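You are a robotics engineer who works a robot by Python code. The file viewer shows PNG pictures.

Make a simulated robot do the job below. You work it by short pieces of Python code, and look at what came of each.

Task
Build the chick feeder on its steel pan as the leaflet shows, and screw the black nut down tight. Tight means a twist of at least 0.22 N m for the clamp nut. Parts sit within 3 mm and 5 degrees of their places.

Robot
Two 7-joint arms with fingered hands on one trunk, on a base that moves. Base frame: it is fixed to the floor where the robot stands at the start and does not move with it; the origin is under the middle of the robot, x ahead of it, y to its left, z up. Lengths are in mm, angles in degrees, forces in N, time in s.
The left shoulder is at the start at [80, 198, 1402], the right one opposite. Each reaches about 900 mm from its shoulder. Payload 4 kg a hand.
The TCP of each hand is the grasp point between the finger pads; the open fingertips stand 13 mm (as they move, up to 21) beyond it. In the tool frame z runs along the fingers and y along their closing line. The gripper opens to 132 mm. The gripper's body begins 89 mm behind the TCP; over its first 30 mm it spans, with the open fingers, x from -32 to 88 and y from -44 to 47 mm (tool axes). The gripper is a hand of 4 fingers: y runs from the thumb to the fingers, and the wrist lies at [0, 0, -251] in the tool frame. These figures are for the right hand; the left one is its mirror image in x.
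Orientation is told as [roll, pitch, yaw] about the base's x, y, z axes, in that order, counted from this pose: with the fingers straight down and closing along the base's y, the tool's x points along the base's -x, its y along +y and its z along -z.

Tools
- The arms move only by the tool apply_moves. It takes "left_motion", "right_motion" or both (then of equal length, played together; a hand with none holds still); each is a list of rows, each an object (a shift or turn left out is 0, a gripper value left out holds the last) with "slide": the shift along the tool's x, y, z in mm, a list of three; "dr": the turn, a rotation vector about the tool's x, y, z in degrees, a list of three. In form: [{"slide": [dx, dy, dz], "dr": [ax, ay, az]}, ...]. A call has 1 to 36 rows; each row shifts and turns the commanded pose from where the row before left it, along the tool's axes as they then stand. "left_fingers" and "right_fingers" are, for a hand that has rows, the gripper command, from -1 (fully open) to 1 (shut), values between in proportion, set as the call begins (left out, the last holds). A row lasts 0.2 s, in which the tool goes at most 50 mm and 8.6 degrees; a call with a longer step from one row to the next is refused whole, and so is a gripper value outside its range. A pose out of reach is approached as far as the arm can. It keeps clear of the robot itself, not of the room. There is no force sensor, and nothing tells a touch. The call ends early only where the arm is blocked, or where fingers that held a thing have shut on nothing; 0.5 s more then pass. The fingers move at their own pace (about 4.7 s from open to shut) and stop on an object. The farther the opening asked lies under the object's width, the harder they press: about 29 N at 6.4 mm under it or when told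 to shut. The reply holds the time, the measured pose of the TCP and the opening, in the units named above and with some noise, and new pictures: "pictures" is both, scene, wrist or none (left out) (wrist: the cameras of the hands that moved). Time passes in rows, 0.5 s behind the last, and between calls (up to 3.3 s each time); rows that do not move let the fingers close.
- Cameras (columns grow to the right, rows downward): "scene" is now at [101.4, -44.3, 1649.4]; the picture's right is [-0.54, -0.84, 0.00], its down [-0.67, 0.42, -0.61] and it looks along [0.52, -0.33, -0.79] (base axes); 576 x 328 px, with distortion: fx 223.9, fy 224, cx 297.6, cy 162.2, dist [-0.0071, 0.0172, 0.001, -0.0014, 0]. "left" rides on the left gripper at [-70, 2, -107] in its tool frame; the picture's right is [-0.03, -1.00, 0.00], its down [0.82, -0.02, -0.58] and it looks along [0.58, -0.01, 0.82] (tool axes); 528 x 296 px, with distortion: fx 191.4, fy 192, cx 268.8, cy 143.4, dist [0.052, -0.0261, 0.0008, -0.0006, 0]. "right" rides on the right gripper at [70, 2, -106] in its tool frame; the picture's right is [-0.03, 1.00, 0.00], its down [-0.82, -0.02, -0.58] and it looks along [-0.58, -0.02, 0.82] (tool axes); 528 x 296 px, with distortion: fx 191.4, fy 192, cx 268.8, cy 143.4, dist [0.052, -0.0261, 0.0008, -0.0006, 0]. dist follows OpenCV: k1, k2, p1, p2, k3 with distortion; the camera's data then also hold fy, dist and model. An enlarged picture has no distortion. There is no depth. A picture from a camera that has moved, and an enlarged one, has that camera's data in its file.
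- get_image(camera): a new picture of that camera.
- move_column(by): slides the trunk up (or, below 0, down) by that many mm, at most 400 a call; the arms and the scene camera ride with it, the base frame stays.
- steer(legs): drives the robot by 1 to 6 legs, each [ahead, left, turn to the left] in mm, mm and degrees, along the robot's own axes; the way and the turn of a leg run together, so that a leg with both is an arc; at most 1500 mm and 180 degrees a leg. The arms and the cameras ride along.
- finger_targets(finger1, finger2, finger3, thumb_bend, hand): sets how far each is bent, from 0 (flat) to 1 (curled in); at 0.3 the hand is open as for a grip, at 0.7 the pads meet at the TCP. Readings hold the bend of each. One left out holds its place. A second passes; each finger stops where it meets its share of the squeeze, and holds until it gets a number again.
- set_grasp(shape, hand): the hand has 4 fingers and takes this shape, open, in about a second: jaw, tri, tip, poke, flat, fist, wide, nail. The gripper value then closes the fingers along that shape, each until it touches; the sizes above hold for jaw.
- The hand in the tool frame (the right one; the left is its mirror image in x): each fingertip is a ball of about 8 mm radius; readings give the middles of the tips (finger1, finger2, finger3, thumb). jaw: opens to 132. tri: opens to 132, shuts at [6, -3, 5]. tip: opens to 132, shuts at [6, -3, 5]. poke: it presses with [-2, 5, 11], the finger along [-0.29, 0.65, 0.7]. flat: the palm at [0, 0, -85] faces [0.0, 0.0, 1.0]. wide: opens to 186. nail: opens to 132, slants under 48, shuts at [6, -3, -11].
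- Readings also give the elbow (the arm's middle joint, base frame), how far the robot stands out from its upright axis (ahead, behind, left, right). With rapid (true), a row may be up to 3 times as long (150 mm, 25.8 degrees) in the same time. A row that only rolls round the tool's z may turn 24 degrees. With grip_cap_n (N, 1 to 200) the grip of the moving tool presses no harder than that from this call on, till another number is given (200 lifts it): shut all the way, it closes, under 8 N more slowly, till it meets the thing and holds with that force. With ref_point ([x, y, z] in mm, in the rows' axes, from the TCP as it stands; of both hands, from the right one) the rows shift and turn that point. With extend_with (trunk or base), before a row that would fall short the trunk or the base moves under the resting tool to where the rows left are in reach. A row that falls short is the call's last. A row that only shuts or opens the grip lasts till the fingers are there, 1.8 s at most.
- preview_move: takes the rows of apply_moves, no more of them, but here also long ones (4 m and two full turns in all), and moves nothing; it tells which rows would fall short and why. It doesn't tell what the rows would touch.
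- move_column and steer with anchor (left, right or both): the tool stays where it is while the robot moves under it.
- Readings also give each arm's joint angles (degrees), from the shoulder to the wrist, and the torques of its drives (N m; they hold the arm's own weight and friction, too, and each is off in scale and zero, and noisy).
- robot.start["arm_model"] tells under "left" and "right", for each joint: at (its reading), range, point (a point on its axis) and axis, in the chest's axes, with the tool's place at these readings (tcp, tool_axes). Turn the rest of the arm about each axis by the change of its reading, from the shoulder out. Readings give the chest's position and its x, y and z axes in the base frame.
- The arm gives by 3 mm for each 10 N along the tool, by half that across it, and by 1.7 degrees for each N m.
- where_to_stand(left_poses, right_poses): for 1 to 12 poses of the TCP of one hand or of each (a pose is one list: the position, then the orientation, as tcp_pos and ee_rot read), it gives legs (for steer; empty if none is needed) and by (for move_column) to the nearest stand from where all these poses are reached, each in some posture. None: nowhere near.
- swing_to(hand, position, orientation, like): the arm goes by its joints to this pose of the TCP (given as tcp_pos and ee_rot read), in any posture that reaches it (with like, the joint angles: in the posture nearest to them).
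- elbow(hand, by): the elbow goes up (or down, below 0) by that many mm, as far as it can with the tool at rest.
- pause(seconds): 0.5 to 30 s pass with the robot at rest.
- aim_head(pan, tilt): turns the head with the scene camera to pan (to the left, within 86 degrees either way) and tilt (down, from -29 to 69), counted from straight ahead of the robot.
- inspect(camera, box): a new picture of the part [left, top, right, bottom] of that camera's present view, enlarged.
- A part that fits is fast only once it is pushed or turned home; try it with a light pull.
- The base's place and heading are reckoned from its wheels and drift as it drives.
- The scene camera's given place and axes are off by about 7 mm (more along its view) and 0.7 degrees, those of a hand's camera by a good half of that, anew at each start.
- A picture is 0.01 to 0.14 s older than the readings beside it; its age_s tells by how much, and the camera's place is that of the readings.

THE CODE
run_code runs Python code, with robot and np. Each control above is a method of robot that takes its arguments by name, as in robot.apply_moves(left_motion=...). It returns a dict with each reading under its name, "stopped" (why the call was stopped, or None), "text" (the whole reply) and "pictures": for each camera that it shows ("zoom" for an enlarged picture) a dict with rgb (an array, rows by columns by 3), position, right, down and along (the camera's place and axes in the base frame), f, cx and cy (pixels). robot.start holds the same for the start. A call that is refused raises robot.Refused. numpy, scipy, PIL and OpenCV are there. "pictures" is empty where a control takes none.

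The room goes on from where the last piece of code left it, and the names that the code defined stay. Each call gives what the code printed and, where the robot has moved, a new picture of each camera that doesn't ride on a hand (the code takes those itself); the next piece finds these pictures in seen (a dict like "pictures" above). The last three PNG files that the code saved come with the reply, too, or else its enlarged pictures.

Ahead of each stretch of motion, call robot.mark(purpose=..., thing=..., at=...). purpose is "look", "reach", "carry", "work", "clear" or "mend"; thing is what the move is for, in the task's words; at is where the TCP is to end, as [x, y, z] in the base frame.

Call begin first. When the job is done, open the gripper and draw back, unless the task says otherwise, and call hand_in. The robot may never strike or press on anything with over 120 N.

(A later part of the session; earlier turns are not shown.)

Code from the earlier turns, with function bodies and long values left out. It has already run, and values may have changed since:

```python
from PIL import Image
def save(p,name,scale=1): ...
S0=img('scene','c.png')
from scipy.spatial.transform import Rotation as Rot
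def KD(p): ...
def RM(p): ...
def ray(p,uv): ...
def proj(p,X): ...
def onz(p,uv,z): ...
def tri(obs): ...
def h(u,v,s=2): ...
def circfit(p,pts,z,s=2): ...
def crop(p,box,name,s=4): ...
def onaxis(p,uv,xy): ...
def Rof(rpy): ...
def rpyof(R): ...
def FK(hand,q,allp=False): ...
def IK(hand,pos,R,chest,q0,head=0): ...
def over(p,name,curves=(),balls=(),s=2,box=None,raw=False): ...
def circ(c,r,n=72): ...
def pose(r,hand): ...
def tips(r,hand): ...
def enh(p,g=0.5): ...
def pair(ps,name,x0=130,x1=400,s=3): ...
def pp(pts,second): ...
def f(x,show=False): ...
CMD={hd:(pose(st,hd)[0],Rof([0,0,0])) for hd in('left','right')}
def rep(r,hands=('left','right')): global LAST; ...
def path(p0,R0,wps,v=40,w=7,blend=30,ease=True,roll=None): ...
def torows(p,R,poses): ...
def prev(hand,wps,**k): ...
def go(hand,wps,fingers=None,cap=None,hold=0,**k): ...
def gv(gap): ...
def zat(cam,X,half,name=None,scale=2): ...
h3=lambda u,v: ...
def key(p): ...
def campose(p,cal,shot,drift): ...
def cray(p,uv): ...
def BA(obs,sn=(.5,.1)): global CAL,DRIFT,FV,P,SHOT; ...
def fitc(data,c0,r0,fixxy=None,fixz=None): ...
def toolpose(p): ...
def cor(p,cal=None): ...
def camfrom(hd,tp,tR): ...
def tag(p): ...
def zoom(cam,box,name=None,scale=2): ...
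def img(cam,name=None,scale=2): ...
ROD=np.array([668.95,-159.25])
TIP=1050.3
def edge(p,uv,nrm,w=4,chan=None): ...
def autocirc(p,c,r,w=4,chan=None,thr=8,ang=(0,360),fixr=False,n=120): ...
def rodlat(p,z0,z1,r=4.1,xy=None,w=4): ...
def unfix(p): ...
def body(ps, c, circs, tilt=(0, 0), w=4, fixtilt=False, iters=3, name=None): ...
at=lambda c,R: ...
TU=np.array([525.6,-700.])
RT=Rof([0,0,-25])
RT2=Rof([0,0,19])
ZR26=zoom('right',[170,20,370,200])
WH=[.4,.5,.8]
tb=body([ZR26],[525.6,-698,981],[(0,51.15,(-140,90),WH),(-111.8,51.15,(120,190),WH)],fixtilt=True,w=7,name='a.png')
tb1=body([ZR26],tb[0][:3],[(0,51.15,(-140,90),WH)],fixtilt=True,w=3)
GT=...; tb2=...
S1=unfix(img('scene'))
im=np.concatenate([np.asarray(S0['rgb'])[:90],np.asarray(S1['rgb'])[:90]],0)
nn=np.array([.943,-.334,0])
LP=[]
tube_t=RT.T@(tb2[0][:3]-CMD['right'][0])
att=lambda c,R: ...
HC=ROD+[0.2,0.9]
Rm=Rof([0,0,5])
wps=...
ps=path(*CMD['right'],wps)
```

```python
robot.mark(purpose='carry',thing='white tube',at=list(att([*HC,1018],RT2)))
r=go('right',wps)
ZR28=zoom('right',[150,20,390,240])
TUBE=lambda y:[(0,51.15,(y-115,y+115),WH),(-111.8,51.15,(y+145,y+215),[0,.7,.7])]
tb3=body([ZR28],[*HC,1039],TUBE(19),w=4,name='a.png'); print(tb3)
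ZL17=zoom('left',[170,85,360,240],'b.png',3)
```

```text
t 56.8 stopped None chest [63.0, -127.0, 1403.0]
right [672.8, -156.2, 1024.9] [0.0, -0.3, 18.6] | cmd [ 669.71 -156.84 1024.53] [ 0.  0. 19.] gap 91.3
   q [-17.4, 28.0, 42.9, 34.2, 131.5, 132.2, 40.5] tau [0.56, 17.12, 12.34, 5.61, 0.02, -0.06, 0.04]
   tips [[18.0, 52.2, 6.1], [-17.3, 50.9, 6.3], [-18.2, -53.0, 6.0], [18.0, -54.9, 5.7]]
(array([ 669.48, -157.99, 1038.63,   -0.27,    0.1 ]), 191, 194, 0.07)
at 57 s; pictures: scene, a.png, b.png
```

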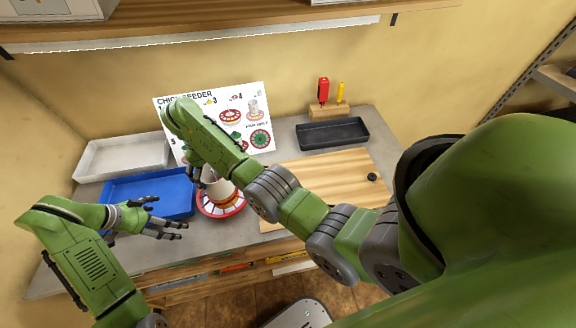

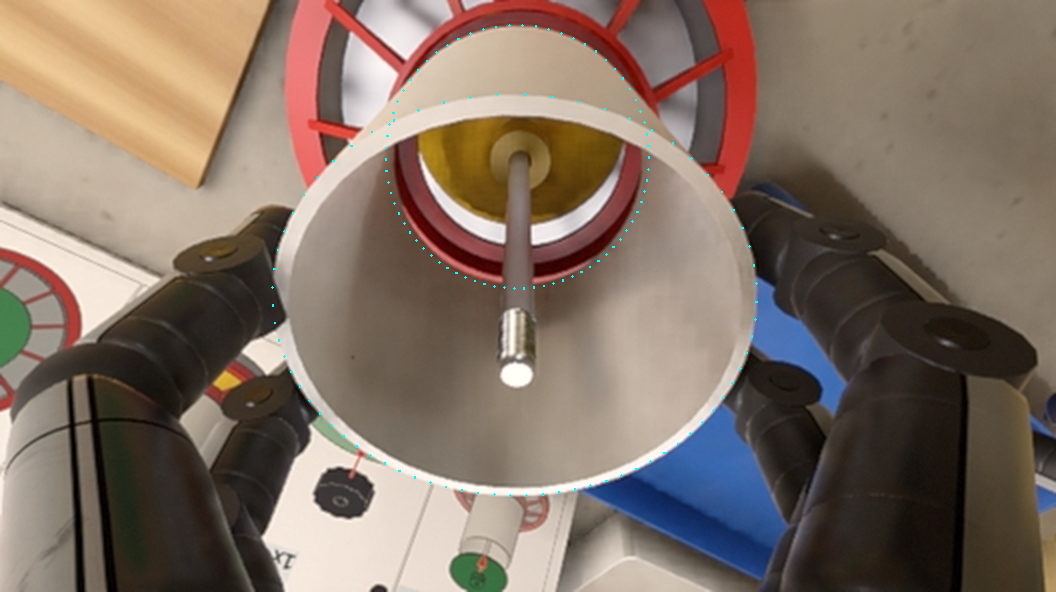

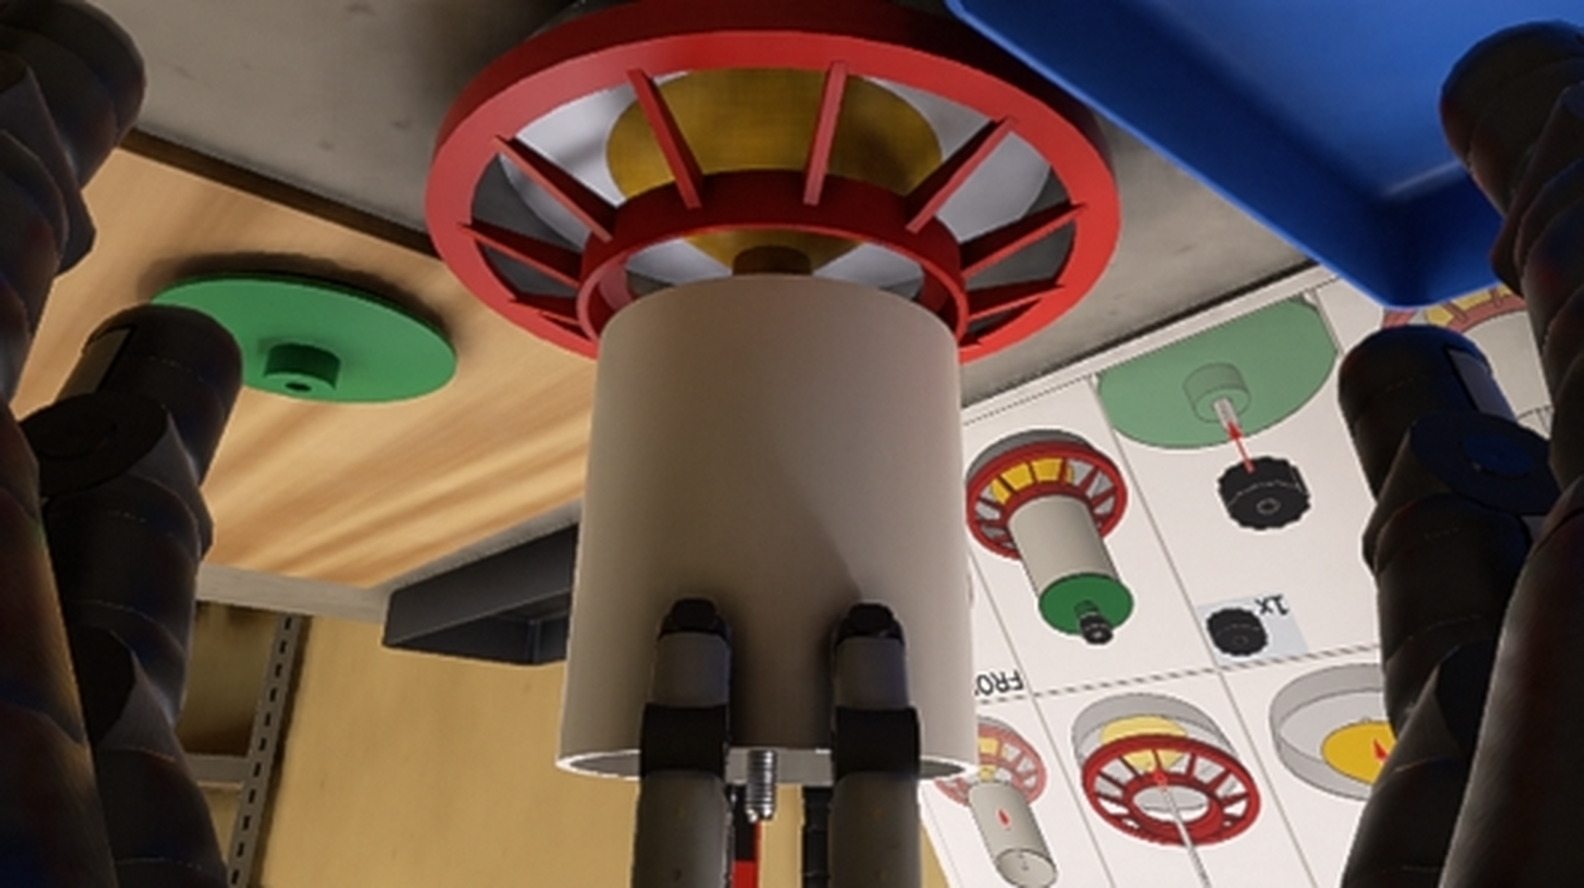

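```python
latL,o=rodlat(ZL17,932,1030,r=51.9,w=6); print(o[::3].T); tL=np.polyval(np.polyfit(o[:,0],o[:,1],1),927)
b=body([ZL17],[671,-160,895],[(0,100.09,(20,230),[.8,-.6,0]),(22.3,56.2,(10,210),None)],fixtilt=True); print(b); dL=(b[0][:2]-ROD)@latL-tL
ZR29=zoom('right',[170,0,370,130])
b2=body([ZR29],[667,-159,895.5],[(0,100.09,(90,310),[.8,-.6,0]),(22.3,56.2,(120,280),[.8,-.6,0])],fixtilt=True,w=6,name='a.png'); print(b2)
tb4=body([ZR29],[*HC,1038.6],[(-111.8,51.15,(140,260),[0,.7,.7]),(-111.8,47.9,(-60,100),[0,-.7,-.7])],fixtilt=True); print(tb4)
latR=np.array([-np.sin(np.radians(19)),np.cos(np.radians(19))]); dR=(b2[0][:2]-tb4[0][:2])@latR
d=np.linalg.solve(np.array([latR,latL]),[dR,dL]); print(dR,dL,d)
print('tip',onz(cor(ZR28),h(516.5,373),TIP))
```

```text
[[ 932.    947.47  962.95  978.42  993.89 1009.37 1024.84]
 [   3.06    2.64    3.19    3.13    3.06    2.44    2.75]
 [  99.31   98.63   99.61  100.67  100.26   99.43   98.43]]
(array([ 670.87, -160.7 ,  895.02,    0.  ,    0.  ]), 174, 200, 0.13)
(array([ 667.01, -157.68,  896.19,    0.  ,    0.  ]), 122, 128, 0.16)
(array([ 669.4 , -158.16, 1037.01,    0.  ,    0.  ]), 107, 180, 0.21)
1.2286137897800846 -1.861193547858771 [-2.16  0.56]
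tip [ 667.31 -158.39 1050.3 ]
at 57 s; pictures: a.png
```

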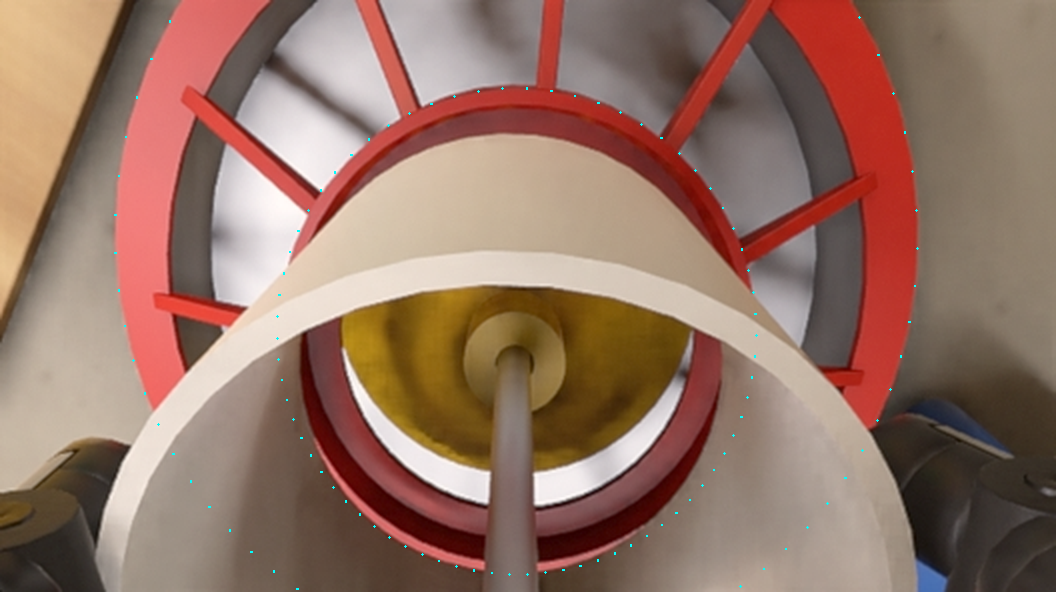

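```python
p0=CMD['right'][0].copy()
r=go('right',[(p0+[-2.2,0.55,-4],None,4),(p0+[-2.2,0.55,-20.8],None,4)])
ZR30=zoom('right',[150,20,390,240])
print(body([ZR30],[667.3,-157.5,1018],TUBE(19),w=4,name='a.png'))
ZR31=zoom('right',[160,0,380,140])
print(body([ZR31],[667,-158,896],[(0,100.09,(90,310),[.8,-.6,0]),(22.3,56.2,(120,280),[.8,-.6,0])],fixtilt=True,w=4))
ZL18=zoom('left',[170,85,360,240],'b.png',3)
```

```text
t 58.9 stopped None chest [63.0, -126.9, 1403.0]
right [670.5, -156.5, 1004.5] [0.0, -0.3, 18.6] | cmd [ 667.51 -156.29 1003.73] [ 0.  0. 19.] gap 90.9
   q [-17.5, 27.3, 40.4, 35.7, 133.5, 129.2, 42.6] tau [0.28, 16.25, 12.85, 5.73, 0.06, -0.05, -0.01]
   tips [[18.0, 52.2, 6.1], [-17.3, 50.9, 6.3], [-18.2, -53.0, 6.0], [18.0, -54.9, 5.7]]
(array([ 667.43, -157.4 , 1017.93,   -0.42,    0.27]), 195, 198, 0.11)
(array([ 667.08, -157.29,  895.62,    0.  ,    0.  ]), 115, 123, 0.18)
at 59 s; pictures: scene, a.png, b.png
```

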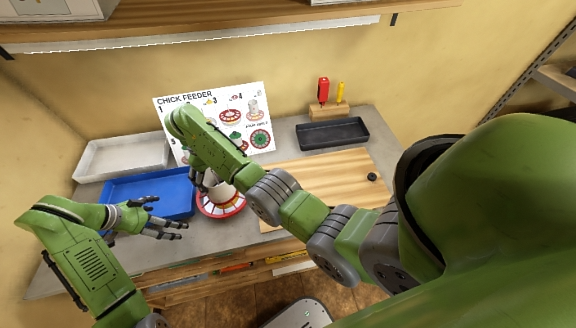

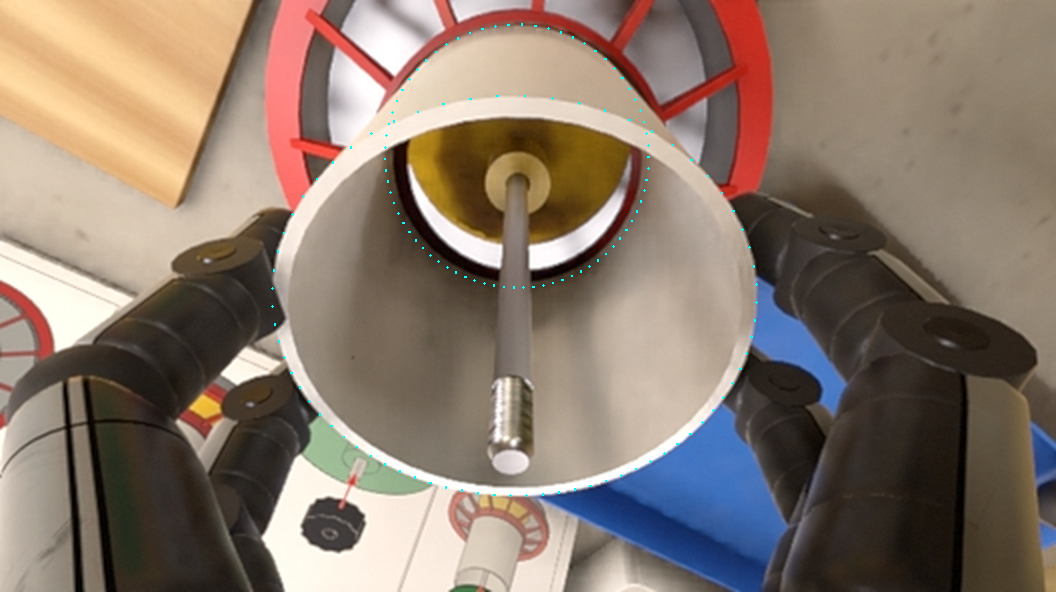

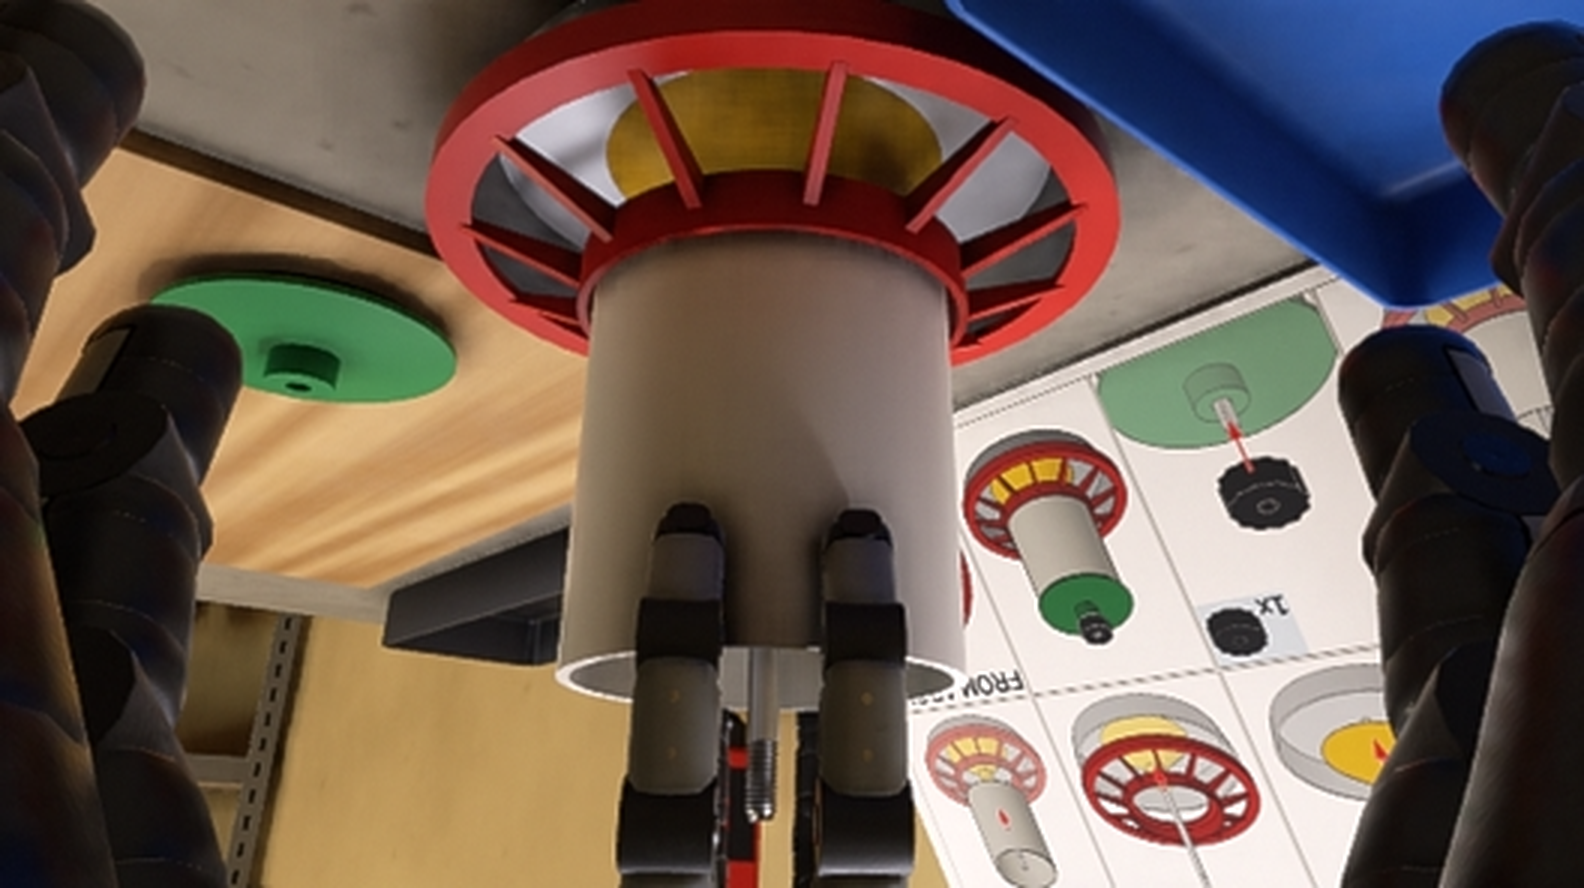

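```python
p0=CMD['right'][0].copy()
robot.mark(purpose='clear',thing='white tube',at=list(p0+[0,0,72]))
r=go('right',[(p0+[0.1,-0.5,-0.7],None,4)],fingers=gv(116),hold=2)
ZR32=zoom('right',[150,20,390,240])
tb5=body([ZR32],[667.3,-157.5,1017.5],TUBE(19),w=4,name='a.png'); print(tb5)
ZR33=zoom('right',[245,170,295,210],'b.png')
print(min(abs(t[1]) for t in r['right_fingertips']))
```

```text
t 60.8 stopped None chest [62.9, -126.9, 1403.0]
right [670.1, -157.5, 1002.9] [0.0, -0.3, 18.6] | cmd [ 667.61 -156.79 1003.03] [ 0.  0. 19.] gap 115.9
   q [-17.4, 27.3, 40.2, 35.7, 133.6, 129.0, 42.6] tau [0.37, 16.34, 12.17, 5.27, 0.02, -0.11, 0.05]
   tips [[17.5, 65.7, 6.4], [-18.2, 65.8, 5.1], [-17.9, -65.2, 6.6], [18.1, -66.0, 4.8]]
(array([ 667.2 , -157.83, 1015.56,   -0.08,    0.11]), 198, 200, 0.17)
65.2
at 61 s; pictures: scene, a.png, b.png
```

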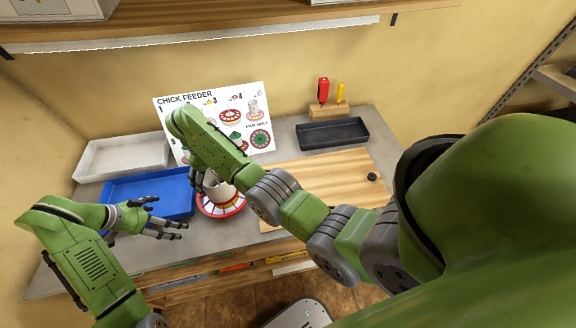

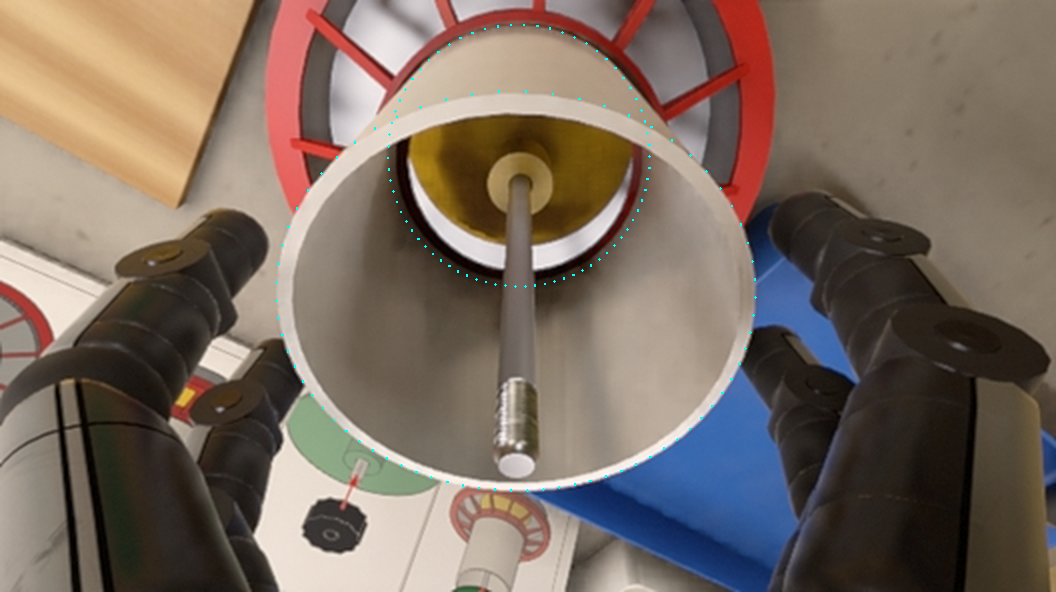

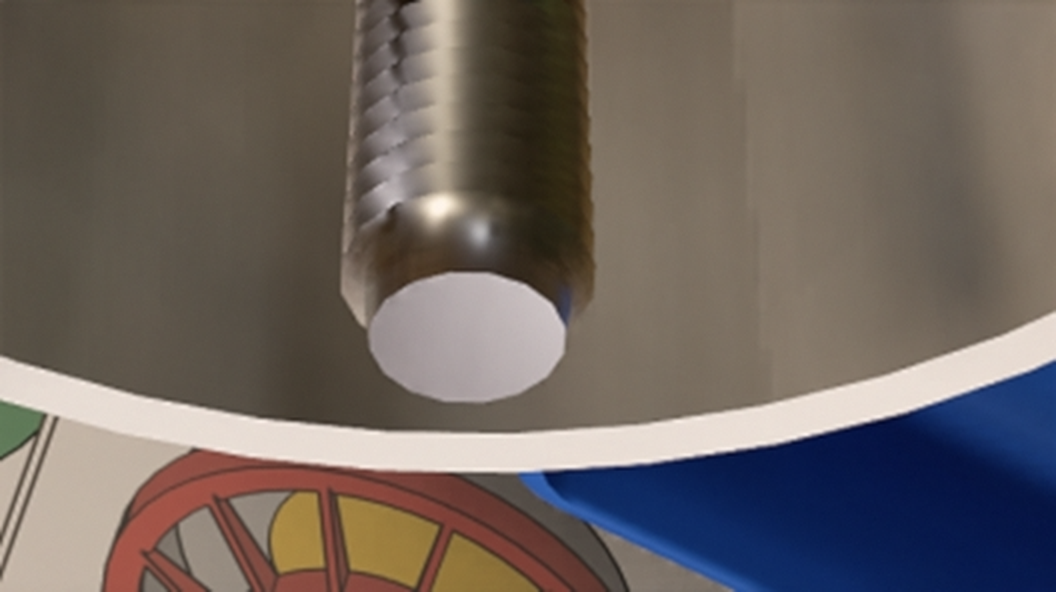

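```python
print('tip',onz(cor(ZR33),h(467,336),TIP), onaxis(ZR33,h(467,336),[667.3,-158]))
LID=np.array([535.0,-322.5,895.1]); RL=Rof([0,0,19]); gp=np.array([-18,0,5.2])
GL=LID+[0,0,-3]-RL@gp
p0=CMD['right'][0].copy()
r=go('right',[(p0+[0,0,38],None,20)])
robot.mark(purpose='reach',thing='green lid',at=list(GL))
r=go('right',[(p0+[-12,-8,74],None,25),(np.array([570,-268,1060.]),None,36),(GL+[0,0,90],None,36),(GL+[0,0,24],None,24)],fingers=gv(42))
ZR34=zoom('right',[180,50,360,210])
GRN=[-.7,.6,.2]
LIDM=[(0,13,(0,360),None),(0,4.55,(0,360),[0,-1,0]),(-15.6,55.9,(-90,130),GRN)]
print(body([ZR34],LID,LIDM,fixtilt=True,w=6,name='a.png'))
ZS14=zoom('scene',[190,160,260,226],'b.png')
ZL19=zoom('left',[215,185,310,245],'c.png')
```

```text
tip [ 667.33 -157.44 1050.3 ] [ 667.15 -157.49 1050.46]
t 62.0 stopped None chest [62.9, -126.9, 1403.0]
right [670.0, -158.9, 1041.5] [0.0, -0.3, 18.6] | cmd [ 667.61 -156.79 1041.03] [ 0.  0. 19.] gap 115.9
   q [-17.4, 27.6, 45.7, 33.8, 129.1, 135.8, 38.1] tau [0.22, 16.64, 11.91, 4.81, 0.03, 0.01, 0.03]
   tips [[17.5, 65.7, 6.4], [-18.2, 65.8, 5.1], [-17.9, -65.2, 6.6], [18.1, -66.0, 4.8]]
t 65.2 stopped None chest [61.5, -127.3, 1401.7]
right [519.8, -328.5, 921.9] [0.1, 0.1, 18.5] | cmd [ 517.98 -328.36  921.3 ] [ 0.  0. 19.] gap 41.2
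   q [0.8, -23.3, 65.0, 60.2, 134.8, 127.4, 25.5] tau [-0.19, 7.67, 10.73, 5.48, 0.13, -0.11, 0.08]
   tips [[17.9, 29.3, 5.3], [-17.6, 29.6, 5.2], [-18.1, -28.5, 4.5], [18.0, -29.1, 5.1]]
(array([ 533.58, -321.35,  893.62,    0.  ,    0.  ]), 249, 249, 0.12)
at 65 s; pictures: scene, a.png, b.png, c.png
```

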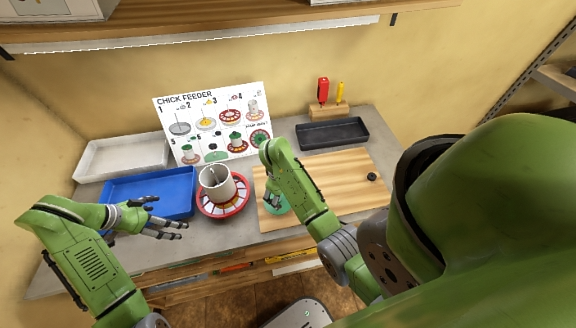

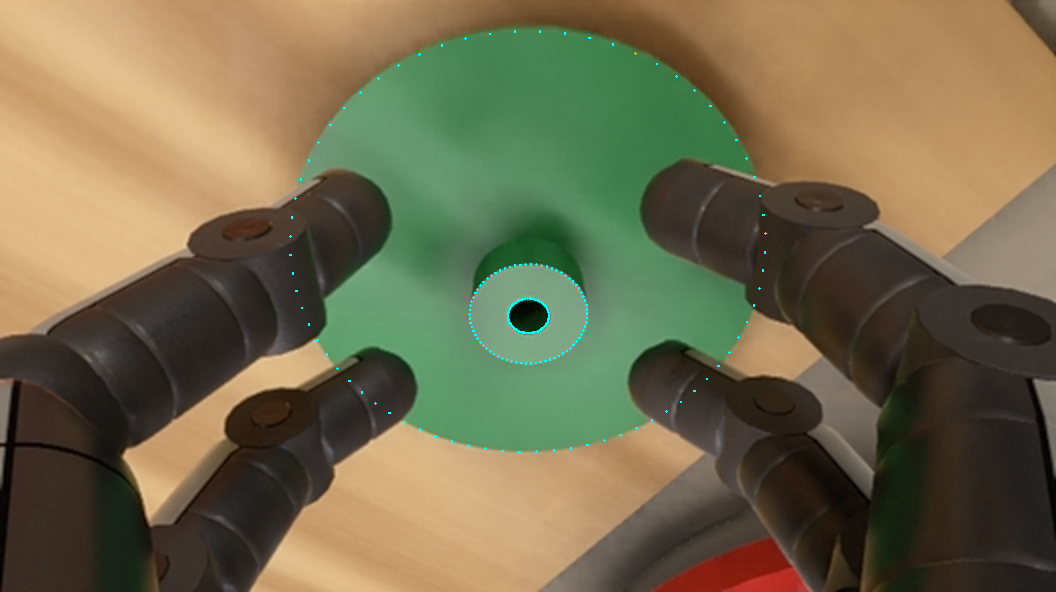

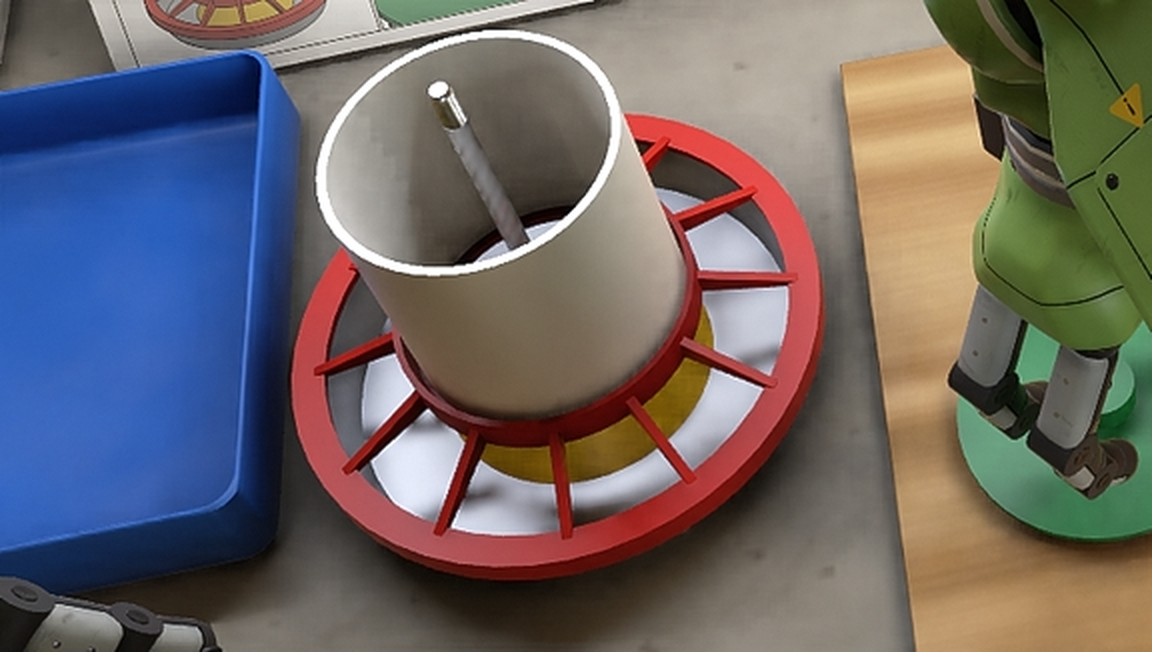

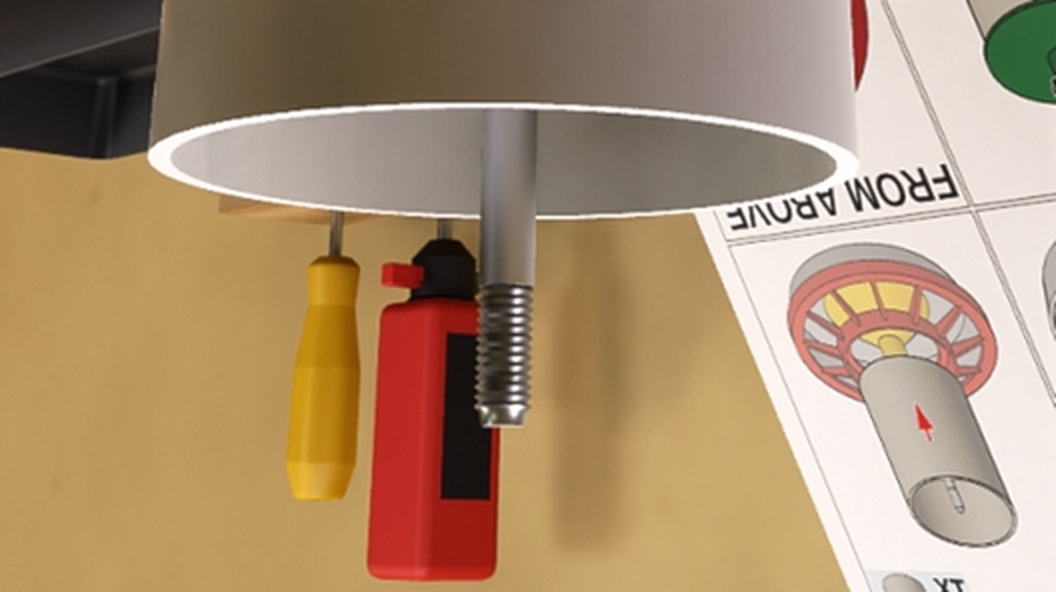

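```python
LID=np.array([533.25,-321.45,894.2]); GL=LID+[0,0,-3.1]-RL@gp
r=go('right',[(GL,None,9)])
ZR35=zoom('right',[180,50,360,220]); b=body([ZR35],LID,LIDM,fixtilt=True,w=4); print(b)
ZL20=zoom('left',[175,120,255,170]); save(enh(ZL20,.6),'b.png',2)
save(enh(ZR35,.7),'a.png',2)
```

```text
t 66.6 stopped None chest [61.5, -127.2, 1401.7]
right [517.6, -327.2, 895.4] [0.0, 0.1, 18.6] | cmd [ 516.23 -327.31  896.3 ] [ 0.  0. 19.] gap 41.3
   q [0.7, -22.2, 60.5, 60.6, 137.7, 122.6, 28.5] tau [0.3, 7.57, 10.5, 5.39, 0.1, -0.18, 0.12]
   tips [[17.9, 29.3, 5.3], [-17.6, 29.6, 5.2], [-18.1, -28.5, 4.5], [18.0, -29.1, 5.1]]
(array([ 534.03, -320.82,  893.39,    0.  ,    0.  ]), 261, 261, 0.15)
at 67 s; pictures: scene, b.png, a.png
```

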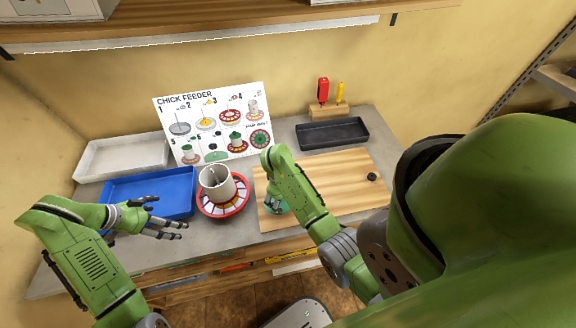

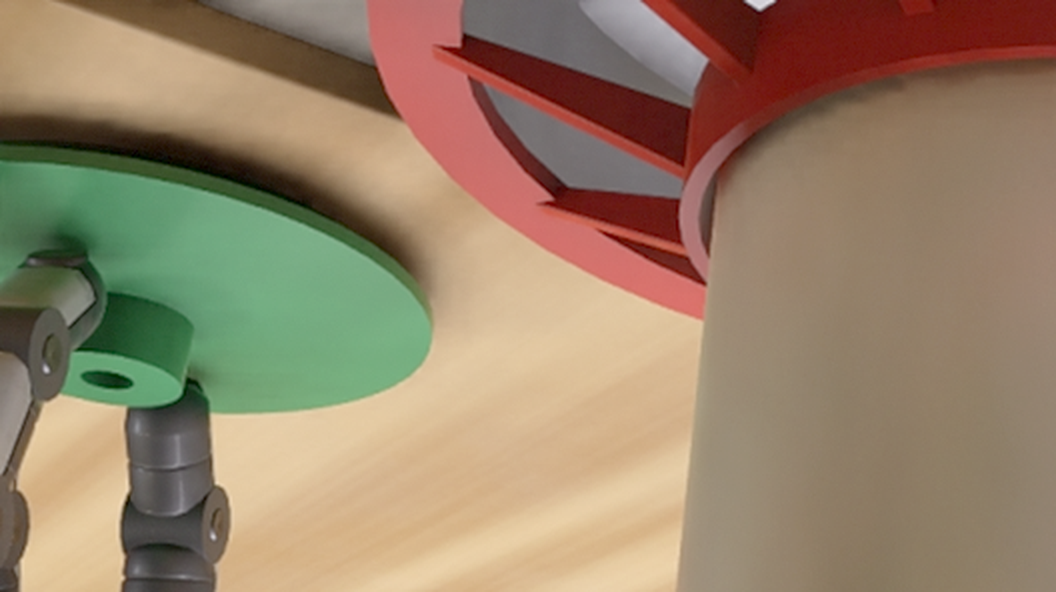

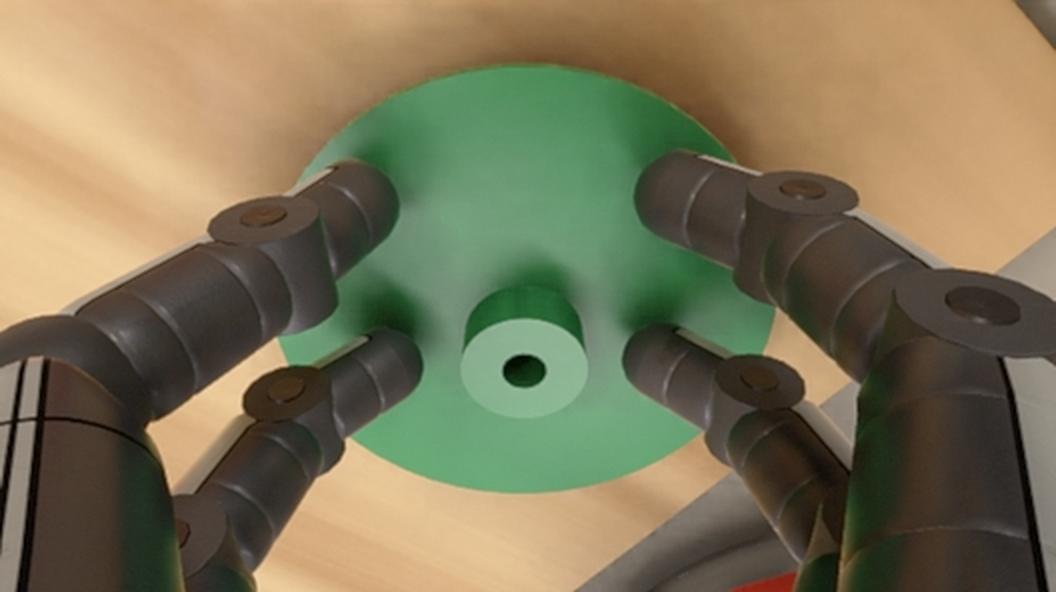

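```python
r=go('right',[],fingers=gv(19),cap=18,hold=2)
ZR36=zoom('right',[180,50,360,220]); b=body([ZR36],LID,LIDM,w=4); print(b)
lid_t=RL.T@(b[0][:3]-CMD['right'][0]); print(lid_t)
atl=lambda c:np.array(c,float)-RL@lid_t
RODC=np.array([667.4,-157.8])
if np.linalg.norm(b[0][:3]-LID)<2.5:
    robot.mark(purpose='carry',thing='green lid',at=list(atl([*RODC,1034])))
    wps=[(GL+[0,0,25],None,12),(atl([570,-278,1092]),None,34),(atl([RODC[0]-8,RODC[1]-10,1092]),None,28),(atl([*RODC,1082]),None,10)]
    r=go('right',wps)
    ZR37=zoom('right',[150,0,390,220]); b=body([ZR37],[*RODC,1082],LIDM,w=4,name='a.png'); print(b)
    ZL21=zoom('left',[205,195,315,275],'b.png',3)
```

```text
t 68.5 stopped None chest [61.3, -127.1, 1401.8]
right [517.5, -327.3, 897.5] [0.0, 0.0, 18.6] | cmd [ 516.23 -327.31  896.3 ] [ 0.  0. 19.] gap 18.9
   q [0.7, -22.2, 60.6, 60.6, 137.7, 122.7, 28.5] tau [0.59, 6.06, 9.68, 4.65, 0.0, -0.13, 0.02]
   tips [[17.5, 17.3, 5.4], [-17.6, 19.4, 5.6], [-18.1, -18.6, 6.1], [17.9, -17.7, 4.5]]
(array([ 532.99, -321.32,  894.22,   -0.33,    0.73]), 239, 247, 0.11)
[-17.79   0.21   2.08]
t 72.4 stopped None chest [63.2, -126.6, 1402.4]
right [654.5, -163.8, 1083.7] [0.0, 0.1, 18.6] | cmd [ 650.64 -163.79 1084.08] [ 0.  0. 19.] gap 18.1
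   q [-17.2, 23.0, 59.9, 28.0, 123.3, 143.7, 32.0] tau [0.69, 15.35, 12.4, 5.68, 0.14, -0.16, 0.05]
   tips [[18.7, 18.3, 5.7], [-17.9, 17.8, 4.6], [-17.3, -19.0, 6.4], [17.9, -17.7, 4.5]]
(array([ 666.81, -158.47, 1082.45,    1.75,    1.01]), 225, 238, 0.13)
at 72 s; pictures: scene, a.png, b.png
```

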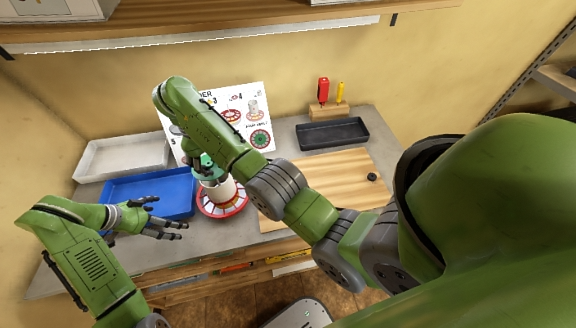

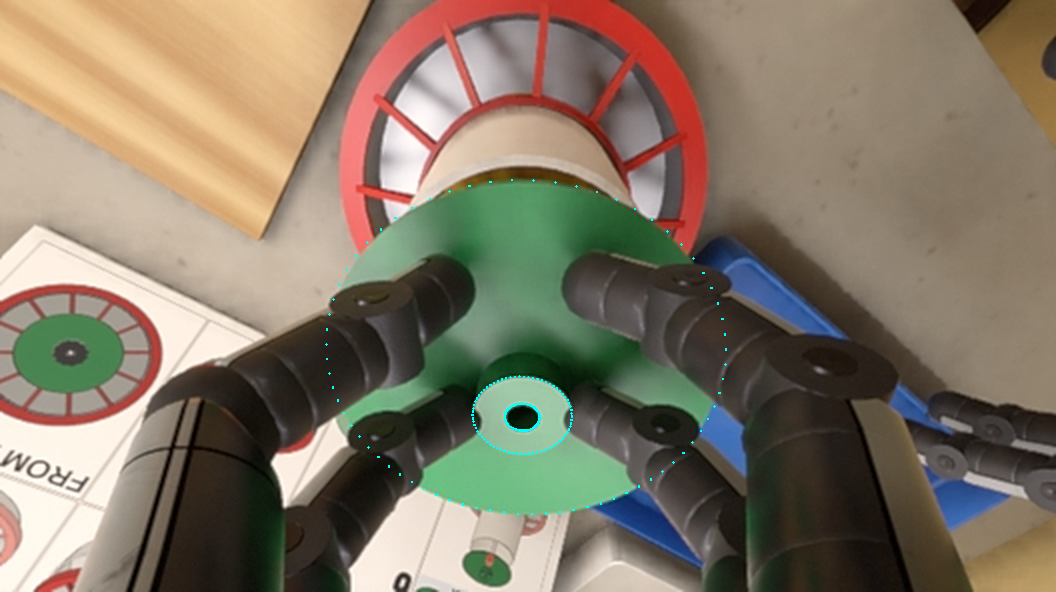

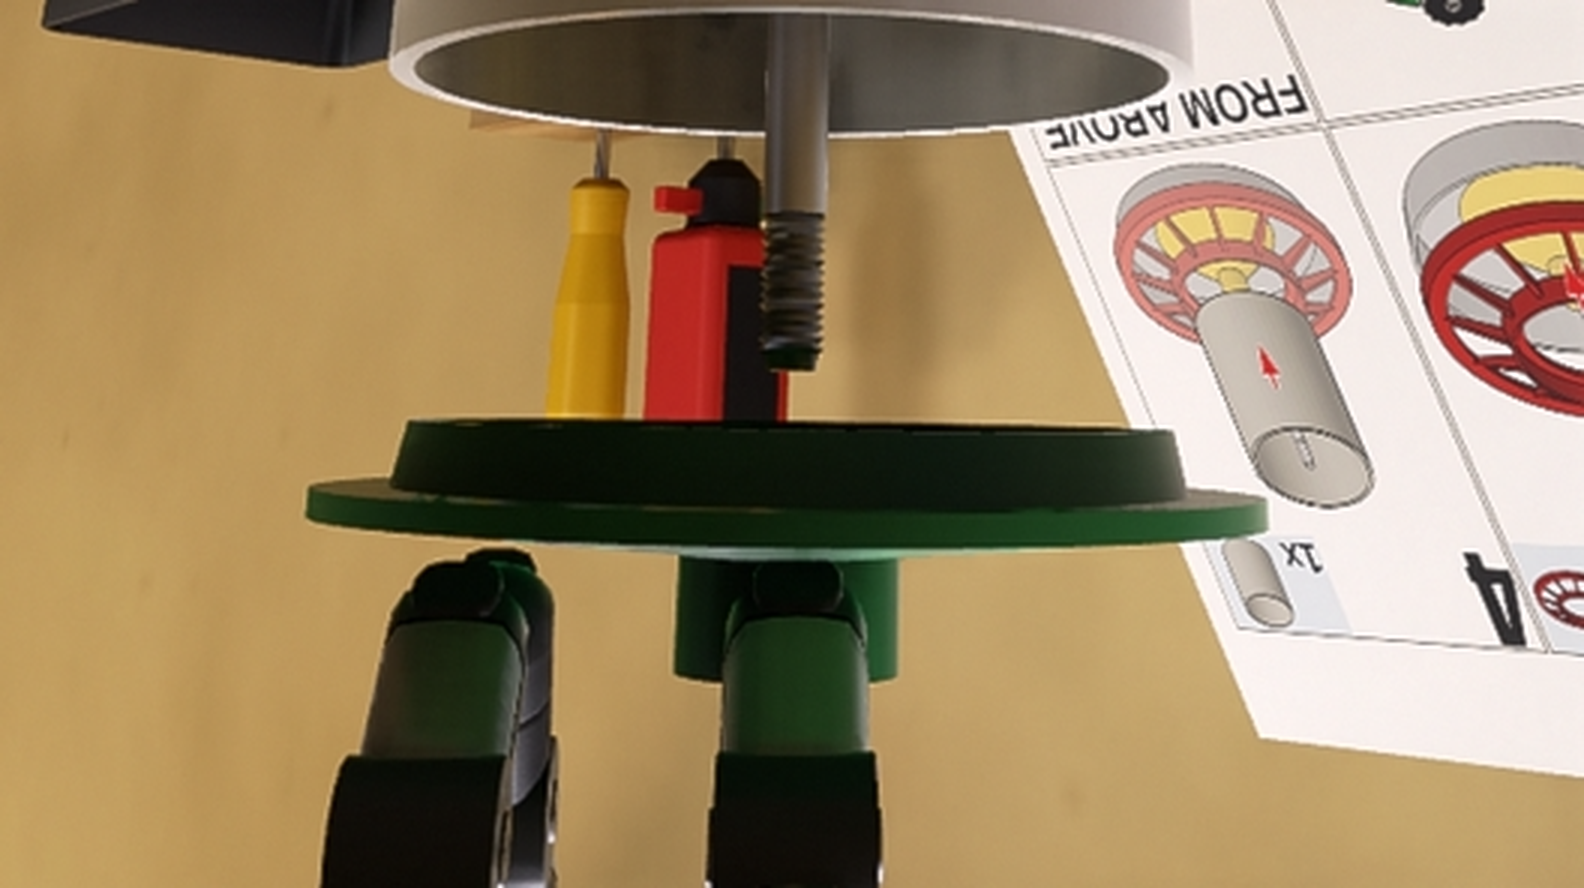

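```python
ZR38=zoom('right',[190,0,350,130])
b2=body([ZR38],[667,-158,896],[(0,100.09,(90,310),[.8,-.6,0]),(22.3,56.2,(120,280),[.8,-.6,0])],fixtilt=True,w=5); print('ring',b2)
b3=body([ZR38],[667,-158,1015.6],[(0,47.9,(165,235),-np.array(WH))],fixtilt=True,w=5); print('tube',b3)
print('ring earlier',body([ZR32],[667,-158,896],[(0,100.09,(90,310),[.8,-.6,0]),(22.3,56.2,(120,280),[.8,-.6,0])],fixtilt=True,w=3))
ZR39=zoom('right',[190,70,350,210])
LIDM2=LIDM+[(-18.6,55.9,(150,250),GRN)]
bl=body([ZR39],b[0][:3],LIDM2,tilt=b[0][3:],w=3,name='a.png'); print('lid',bl)
bL=body([ZL21],[670.5,-160.5,1082.5],[(-18.6,55.9,(20,200),None),(-15.6,55.9,(20,200),None),(0,13,(20,200),None)],tilt=b[0][3:],w=3,name='b.png'); print(bL)
print(rodlat(ZL21,1012,1030,w=6)[1][::3].T)
```

```text
ring (array([ 667.04, -157.72,  895.12,    0.  ,    0.  ]), 124, 158, 0.19)
tube (array([ 666.85, -158.14, 1015.84,    0.  ,    0.  ]), 100, 100, 0.04)
ring earlier (array([ 667.  , -157.51,  895.73,    0.  ,    0.  ]), 101, 114, 0.17)
lid (array([ 667.82, -158.1 , 1081.36,    1.65,    0.6 ]), 294, 299, 0.14)
(array([ 670.44, -157.65, 1083.07,   -0.28,    1.61]), 123, 135, 0.2)
[[1012.   1014.84 1017.68 1020.53 1023.37 1026.21 1029.05]
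 [   1.69    1.38    1.48    1.52    1.      0.61    1.49]
 [   8.16    8.14    8.02    7.9     6.72   10.15    8.43]]
at 72 s; pictures: a.png, b.png
```

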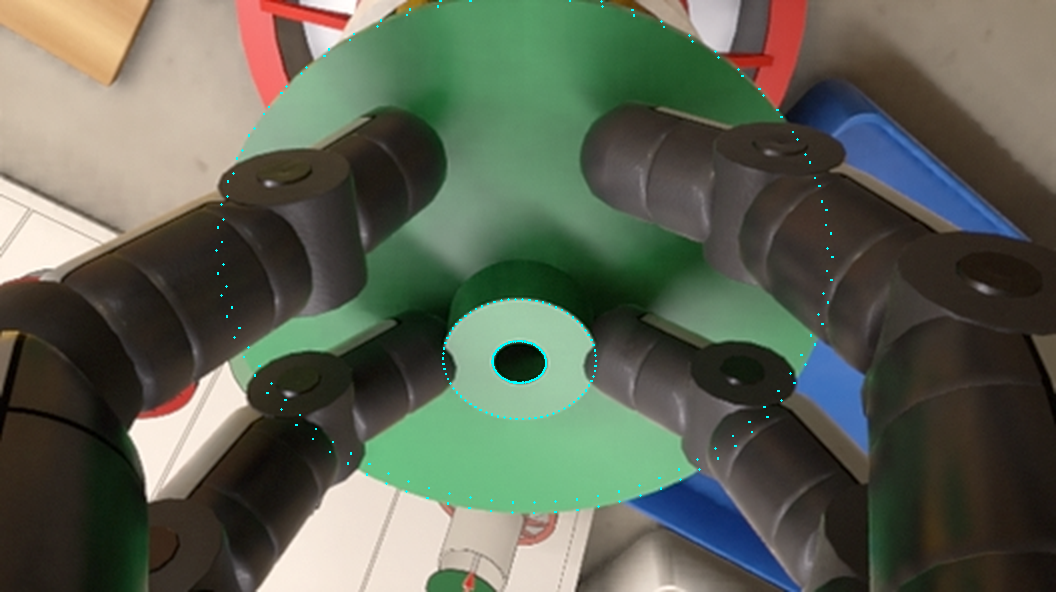

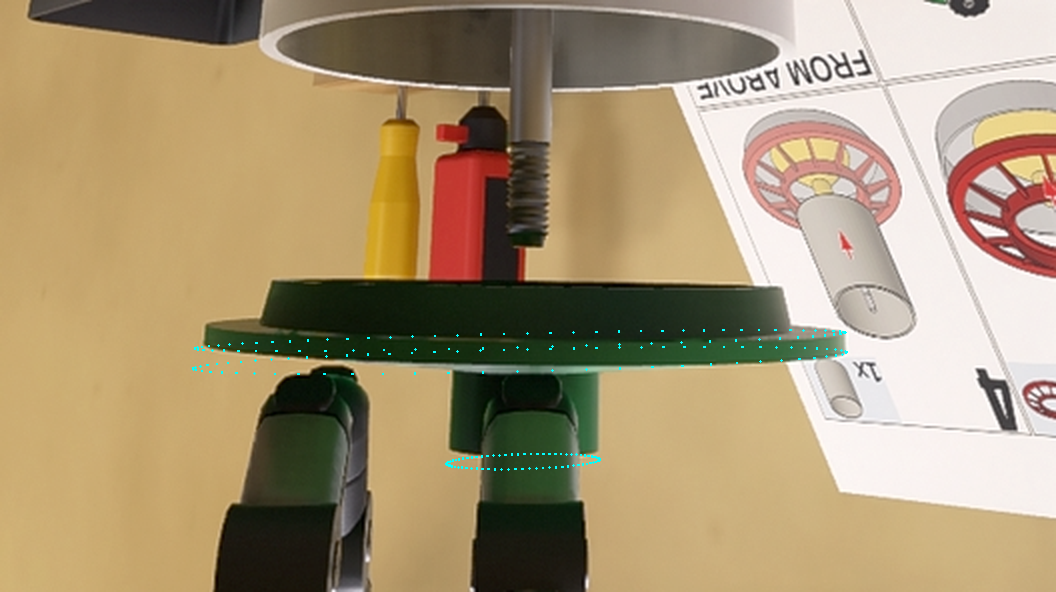

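```python
ax=np.array([np.cos(np.radians(19)),np.sin(np.radians(19)),0]); ay=np.array([-ax[1],ax[0],0])
dRm=Rot.from_rotvec(np.radians(-1.7*ax+0.2*ay)).as_matrix(); piv=np.array([667.3,-157.8,1062.])
p0,R0_=CMD['right']; p1=piv+dRm@(p0-piv)-0.2*ax; RL2=dRm@R0_
r=go('right',[(p1+[0,0,-3],RL2,3),(p1+[0,0,-35],RL2,5)],w=1.2)
ZR40=zoom('right',[190,70,350,210]); print(body([ZR40],[667.5,-157.6,1046.4],LIDM2,w=3)); save(enh(ZR40,.8),'a.png',2)
ZL22=zoom('left',[205,175,315,255],'b.png',2)
```

```text
t 74.8 stopped None chest [63.1, -126.5, 1402.4]
right [652.3, -164.7, 1050.8] [-1.8, 0.0, 18.7] | cmd [ 650.31 -163.21 1049.14] [-1.7  0.2 19. ] gap 18.1
   q [-18.1, 21.4, 55.0, 31.9, 125.2, 138.6, 36.2] tau [0.44, 15.82, 12.22, 5.71, 0.03, -0.23, 0.05]
   tips [[18.7, 18.3, 5.7], [-18.0, 16.6, 6.0], [-17.3, -19.0, 6.4], [17.9, -17.7, 4.5]]
(array([ 667.7 , -157.87, 1046.25,   -0.93,   -0.27]), 253, 261, 0.15)
at 75 s; pictures: scene, a.png, b.png
```

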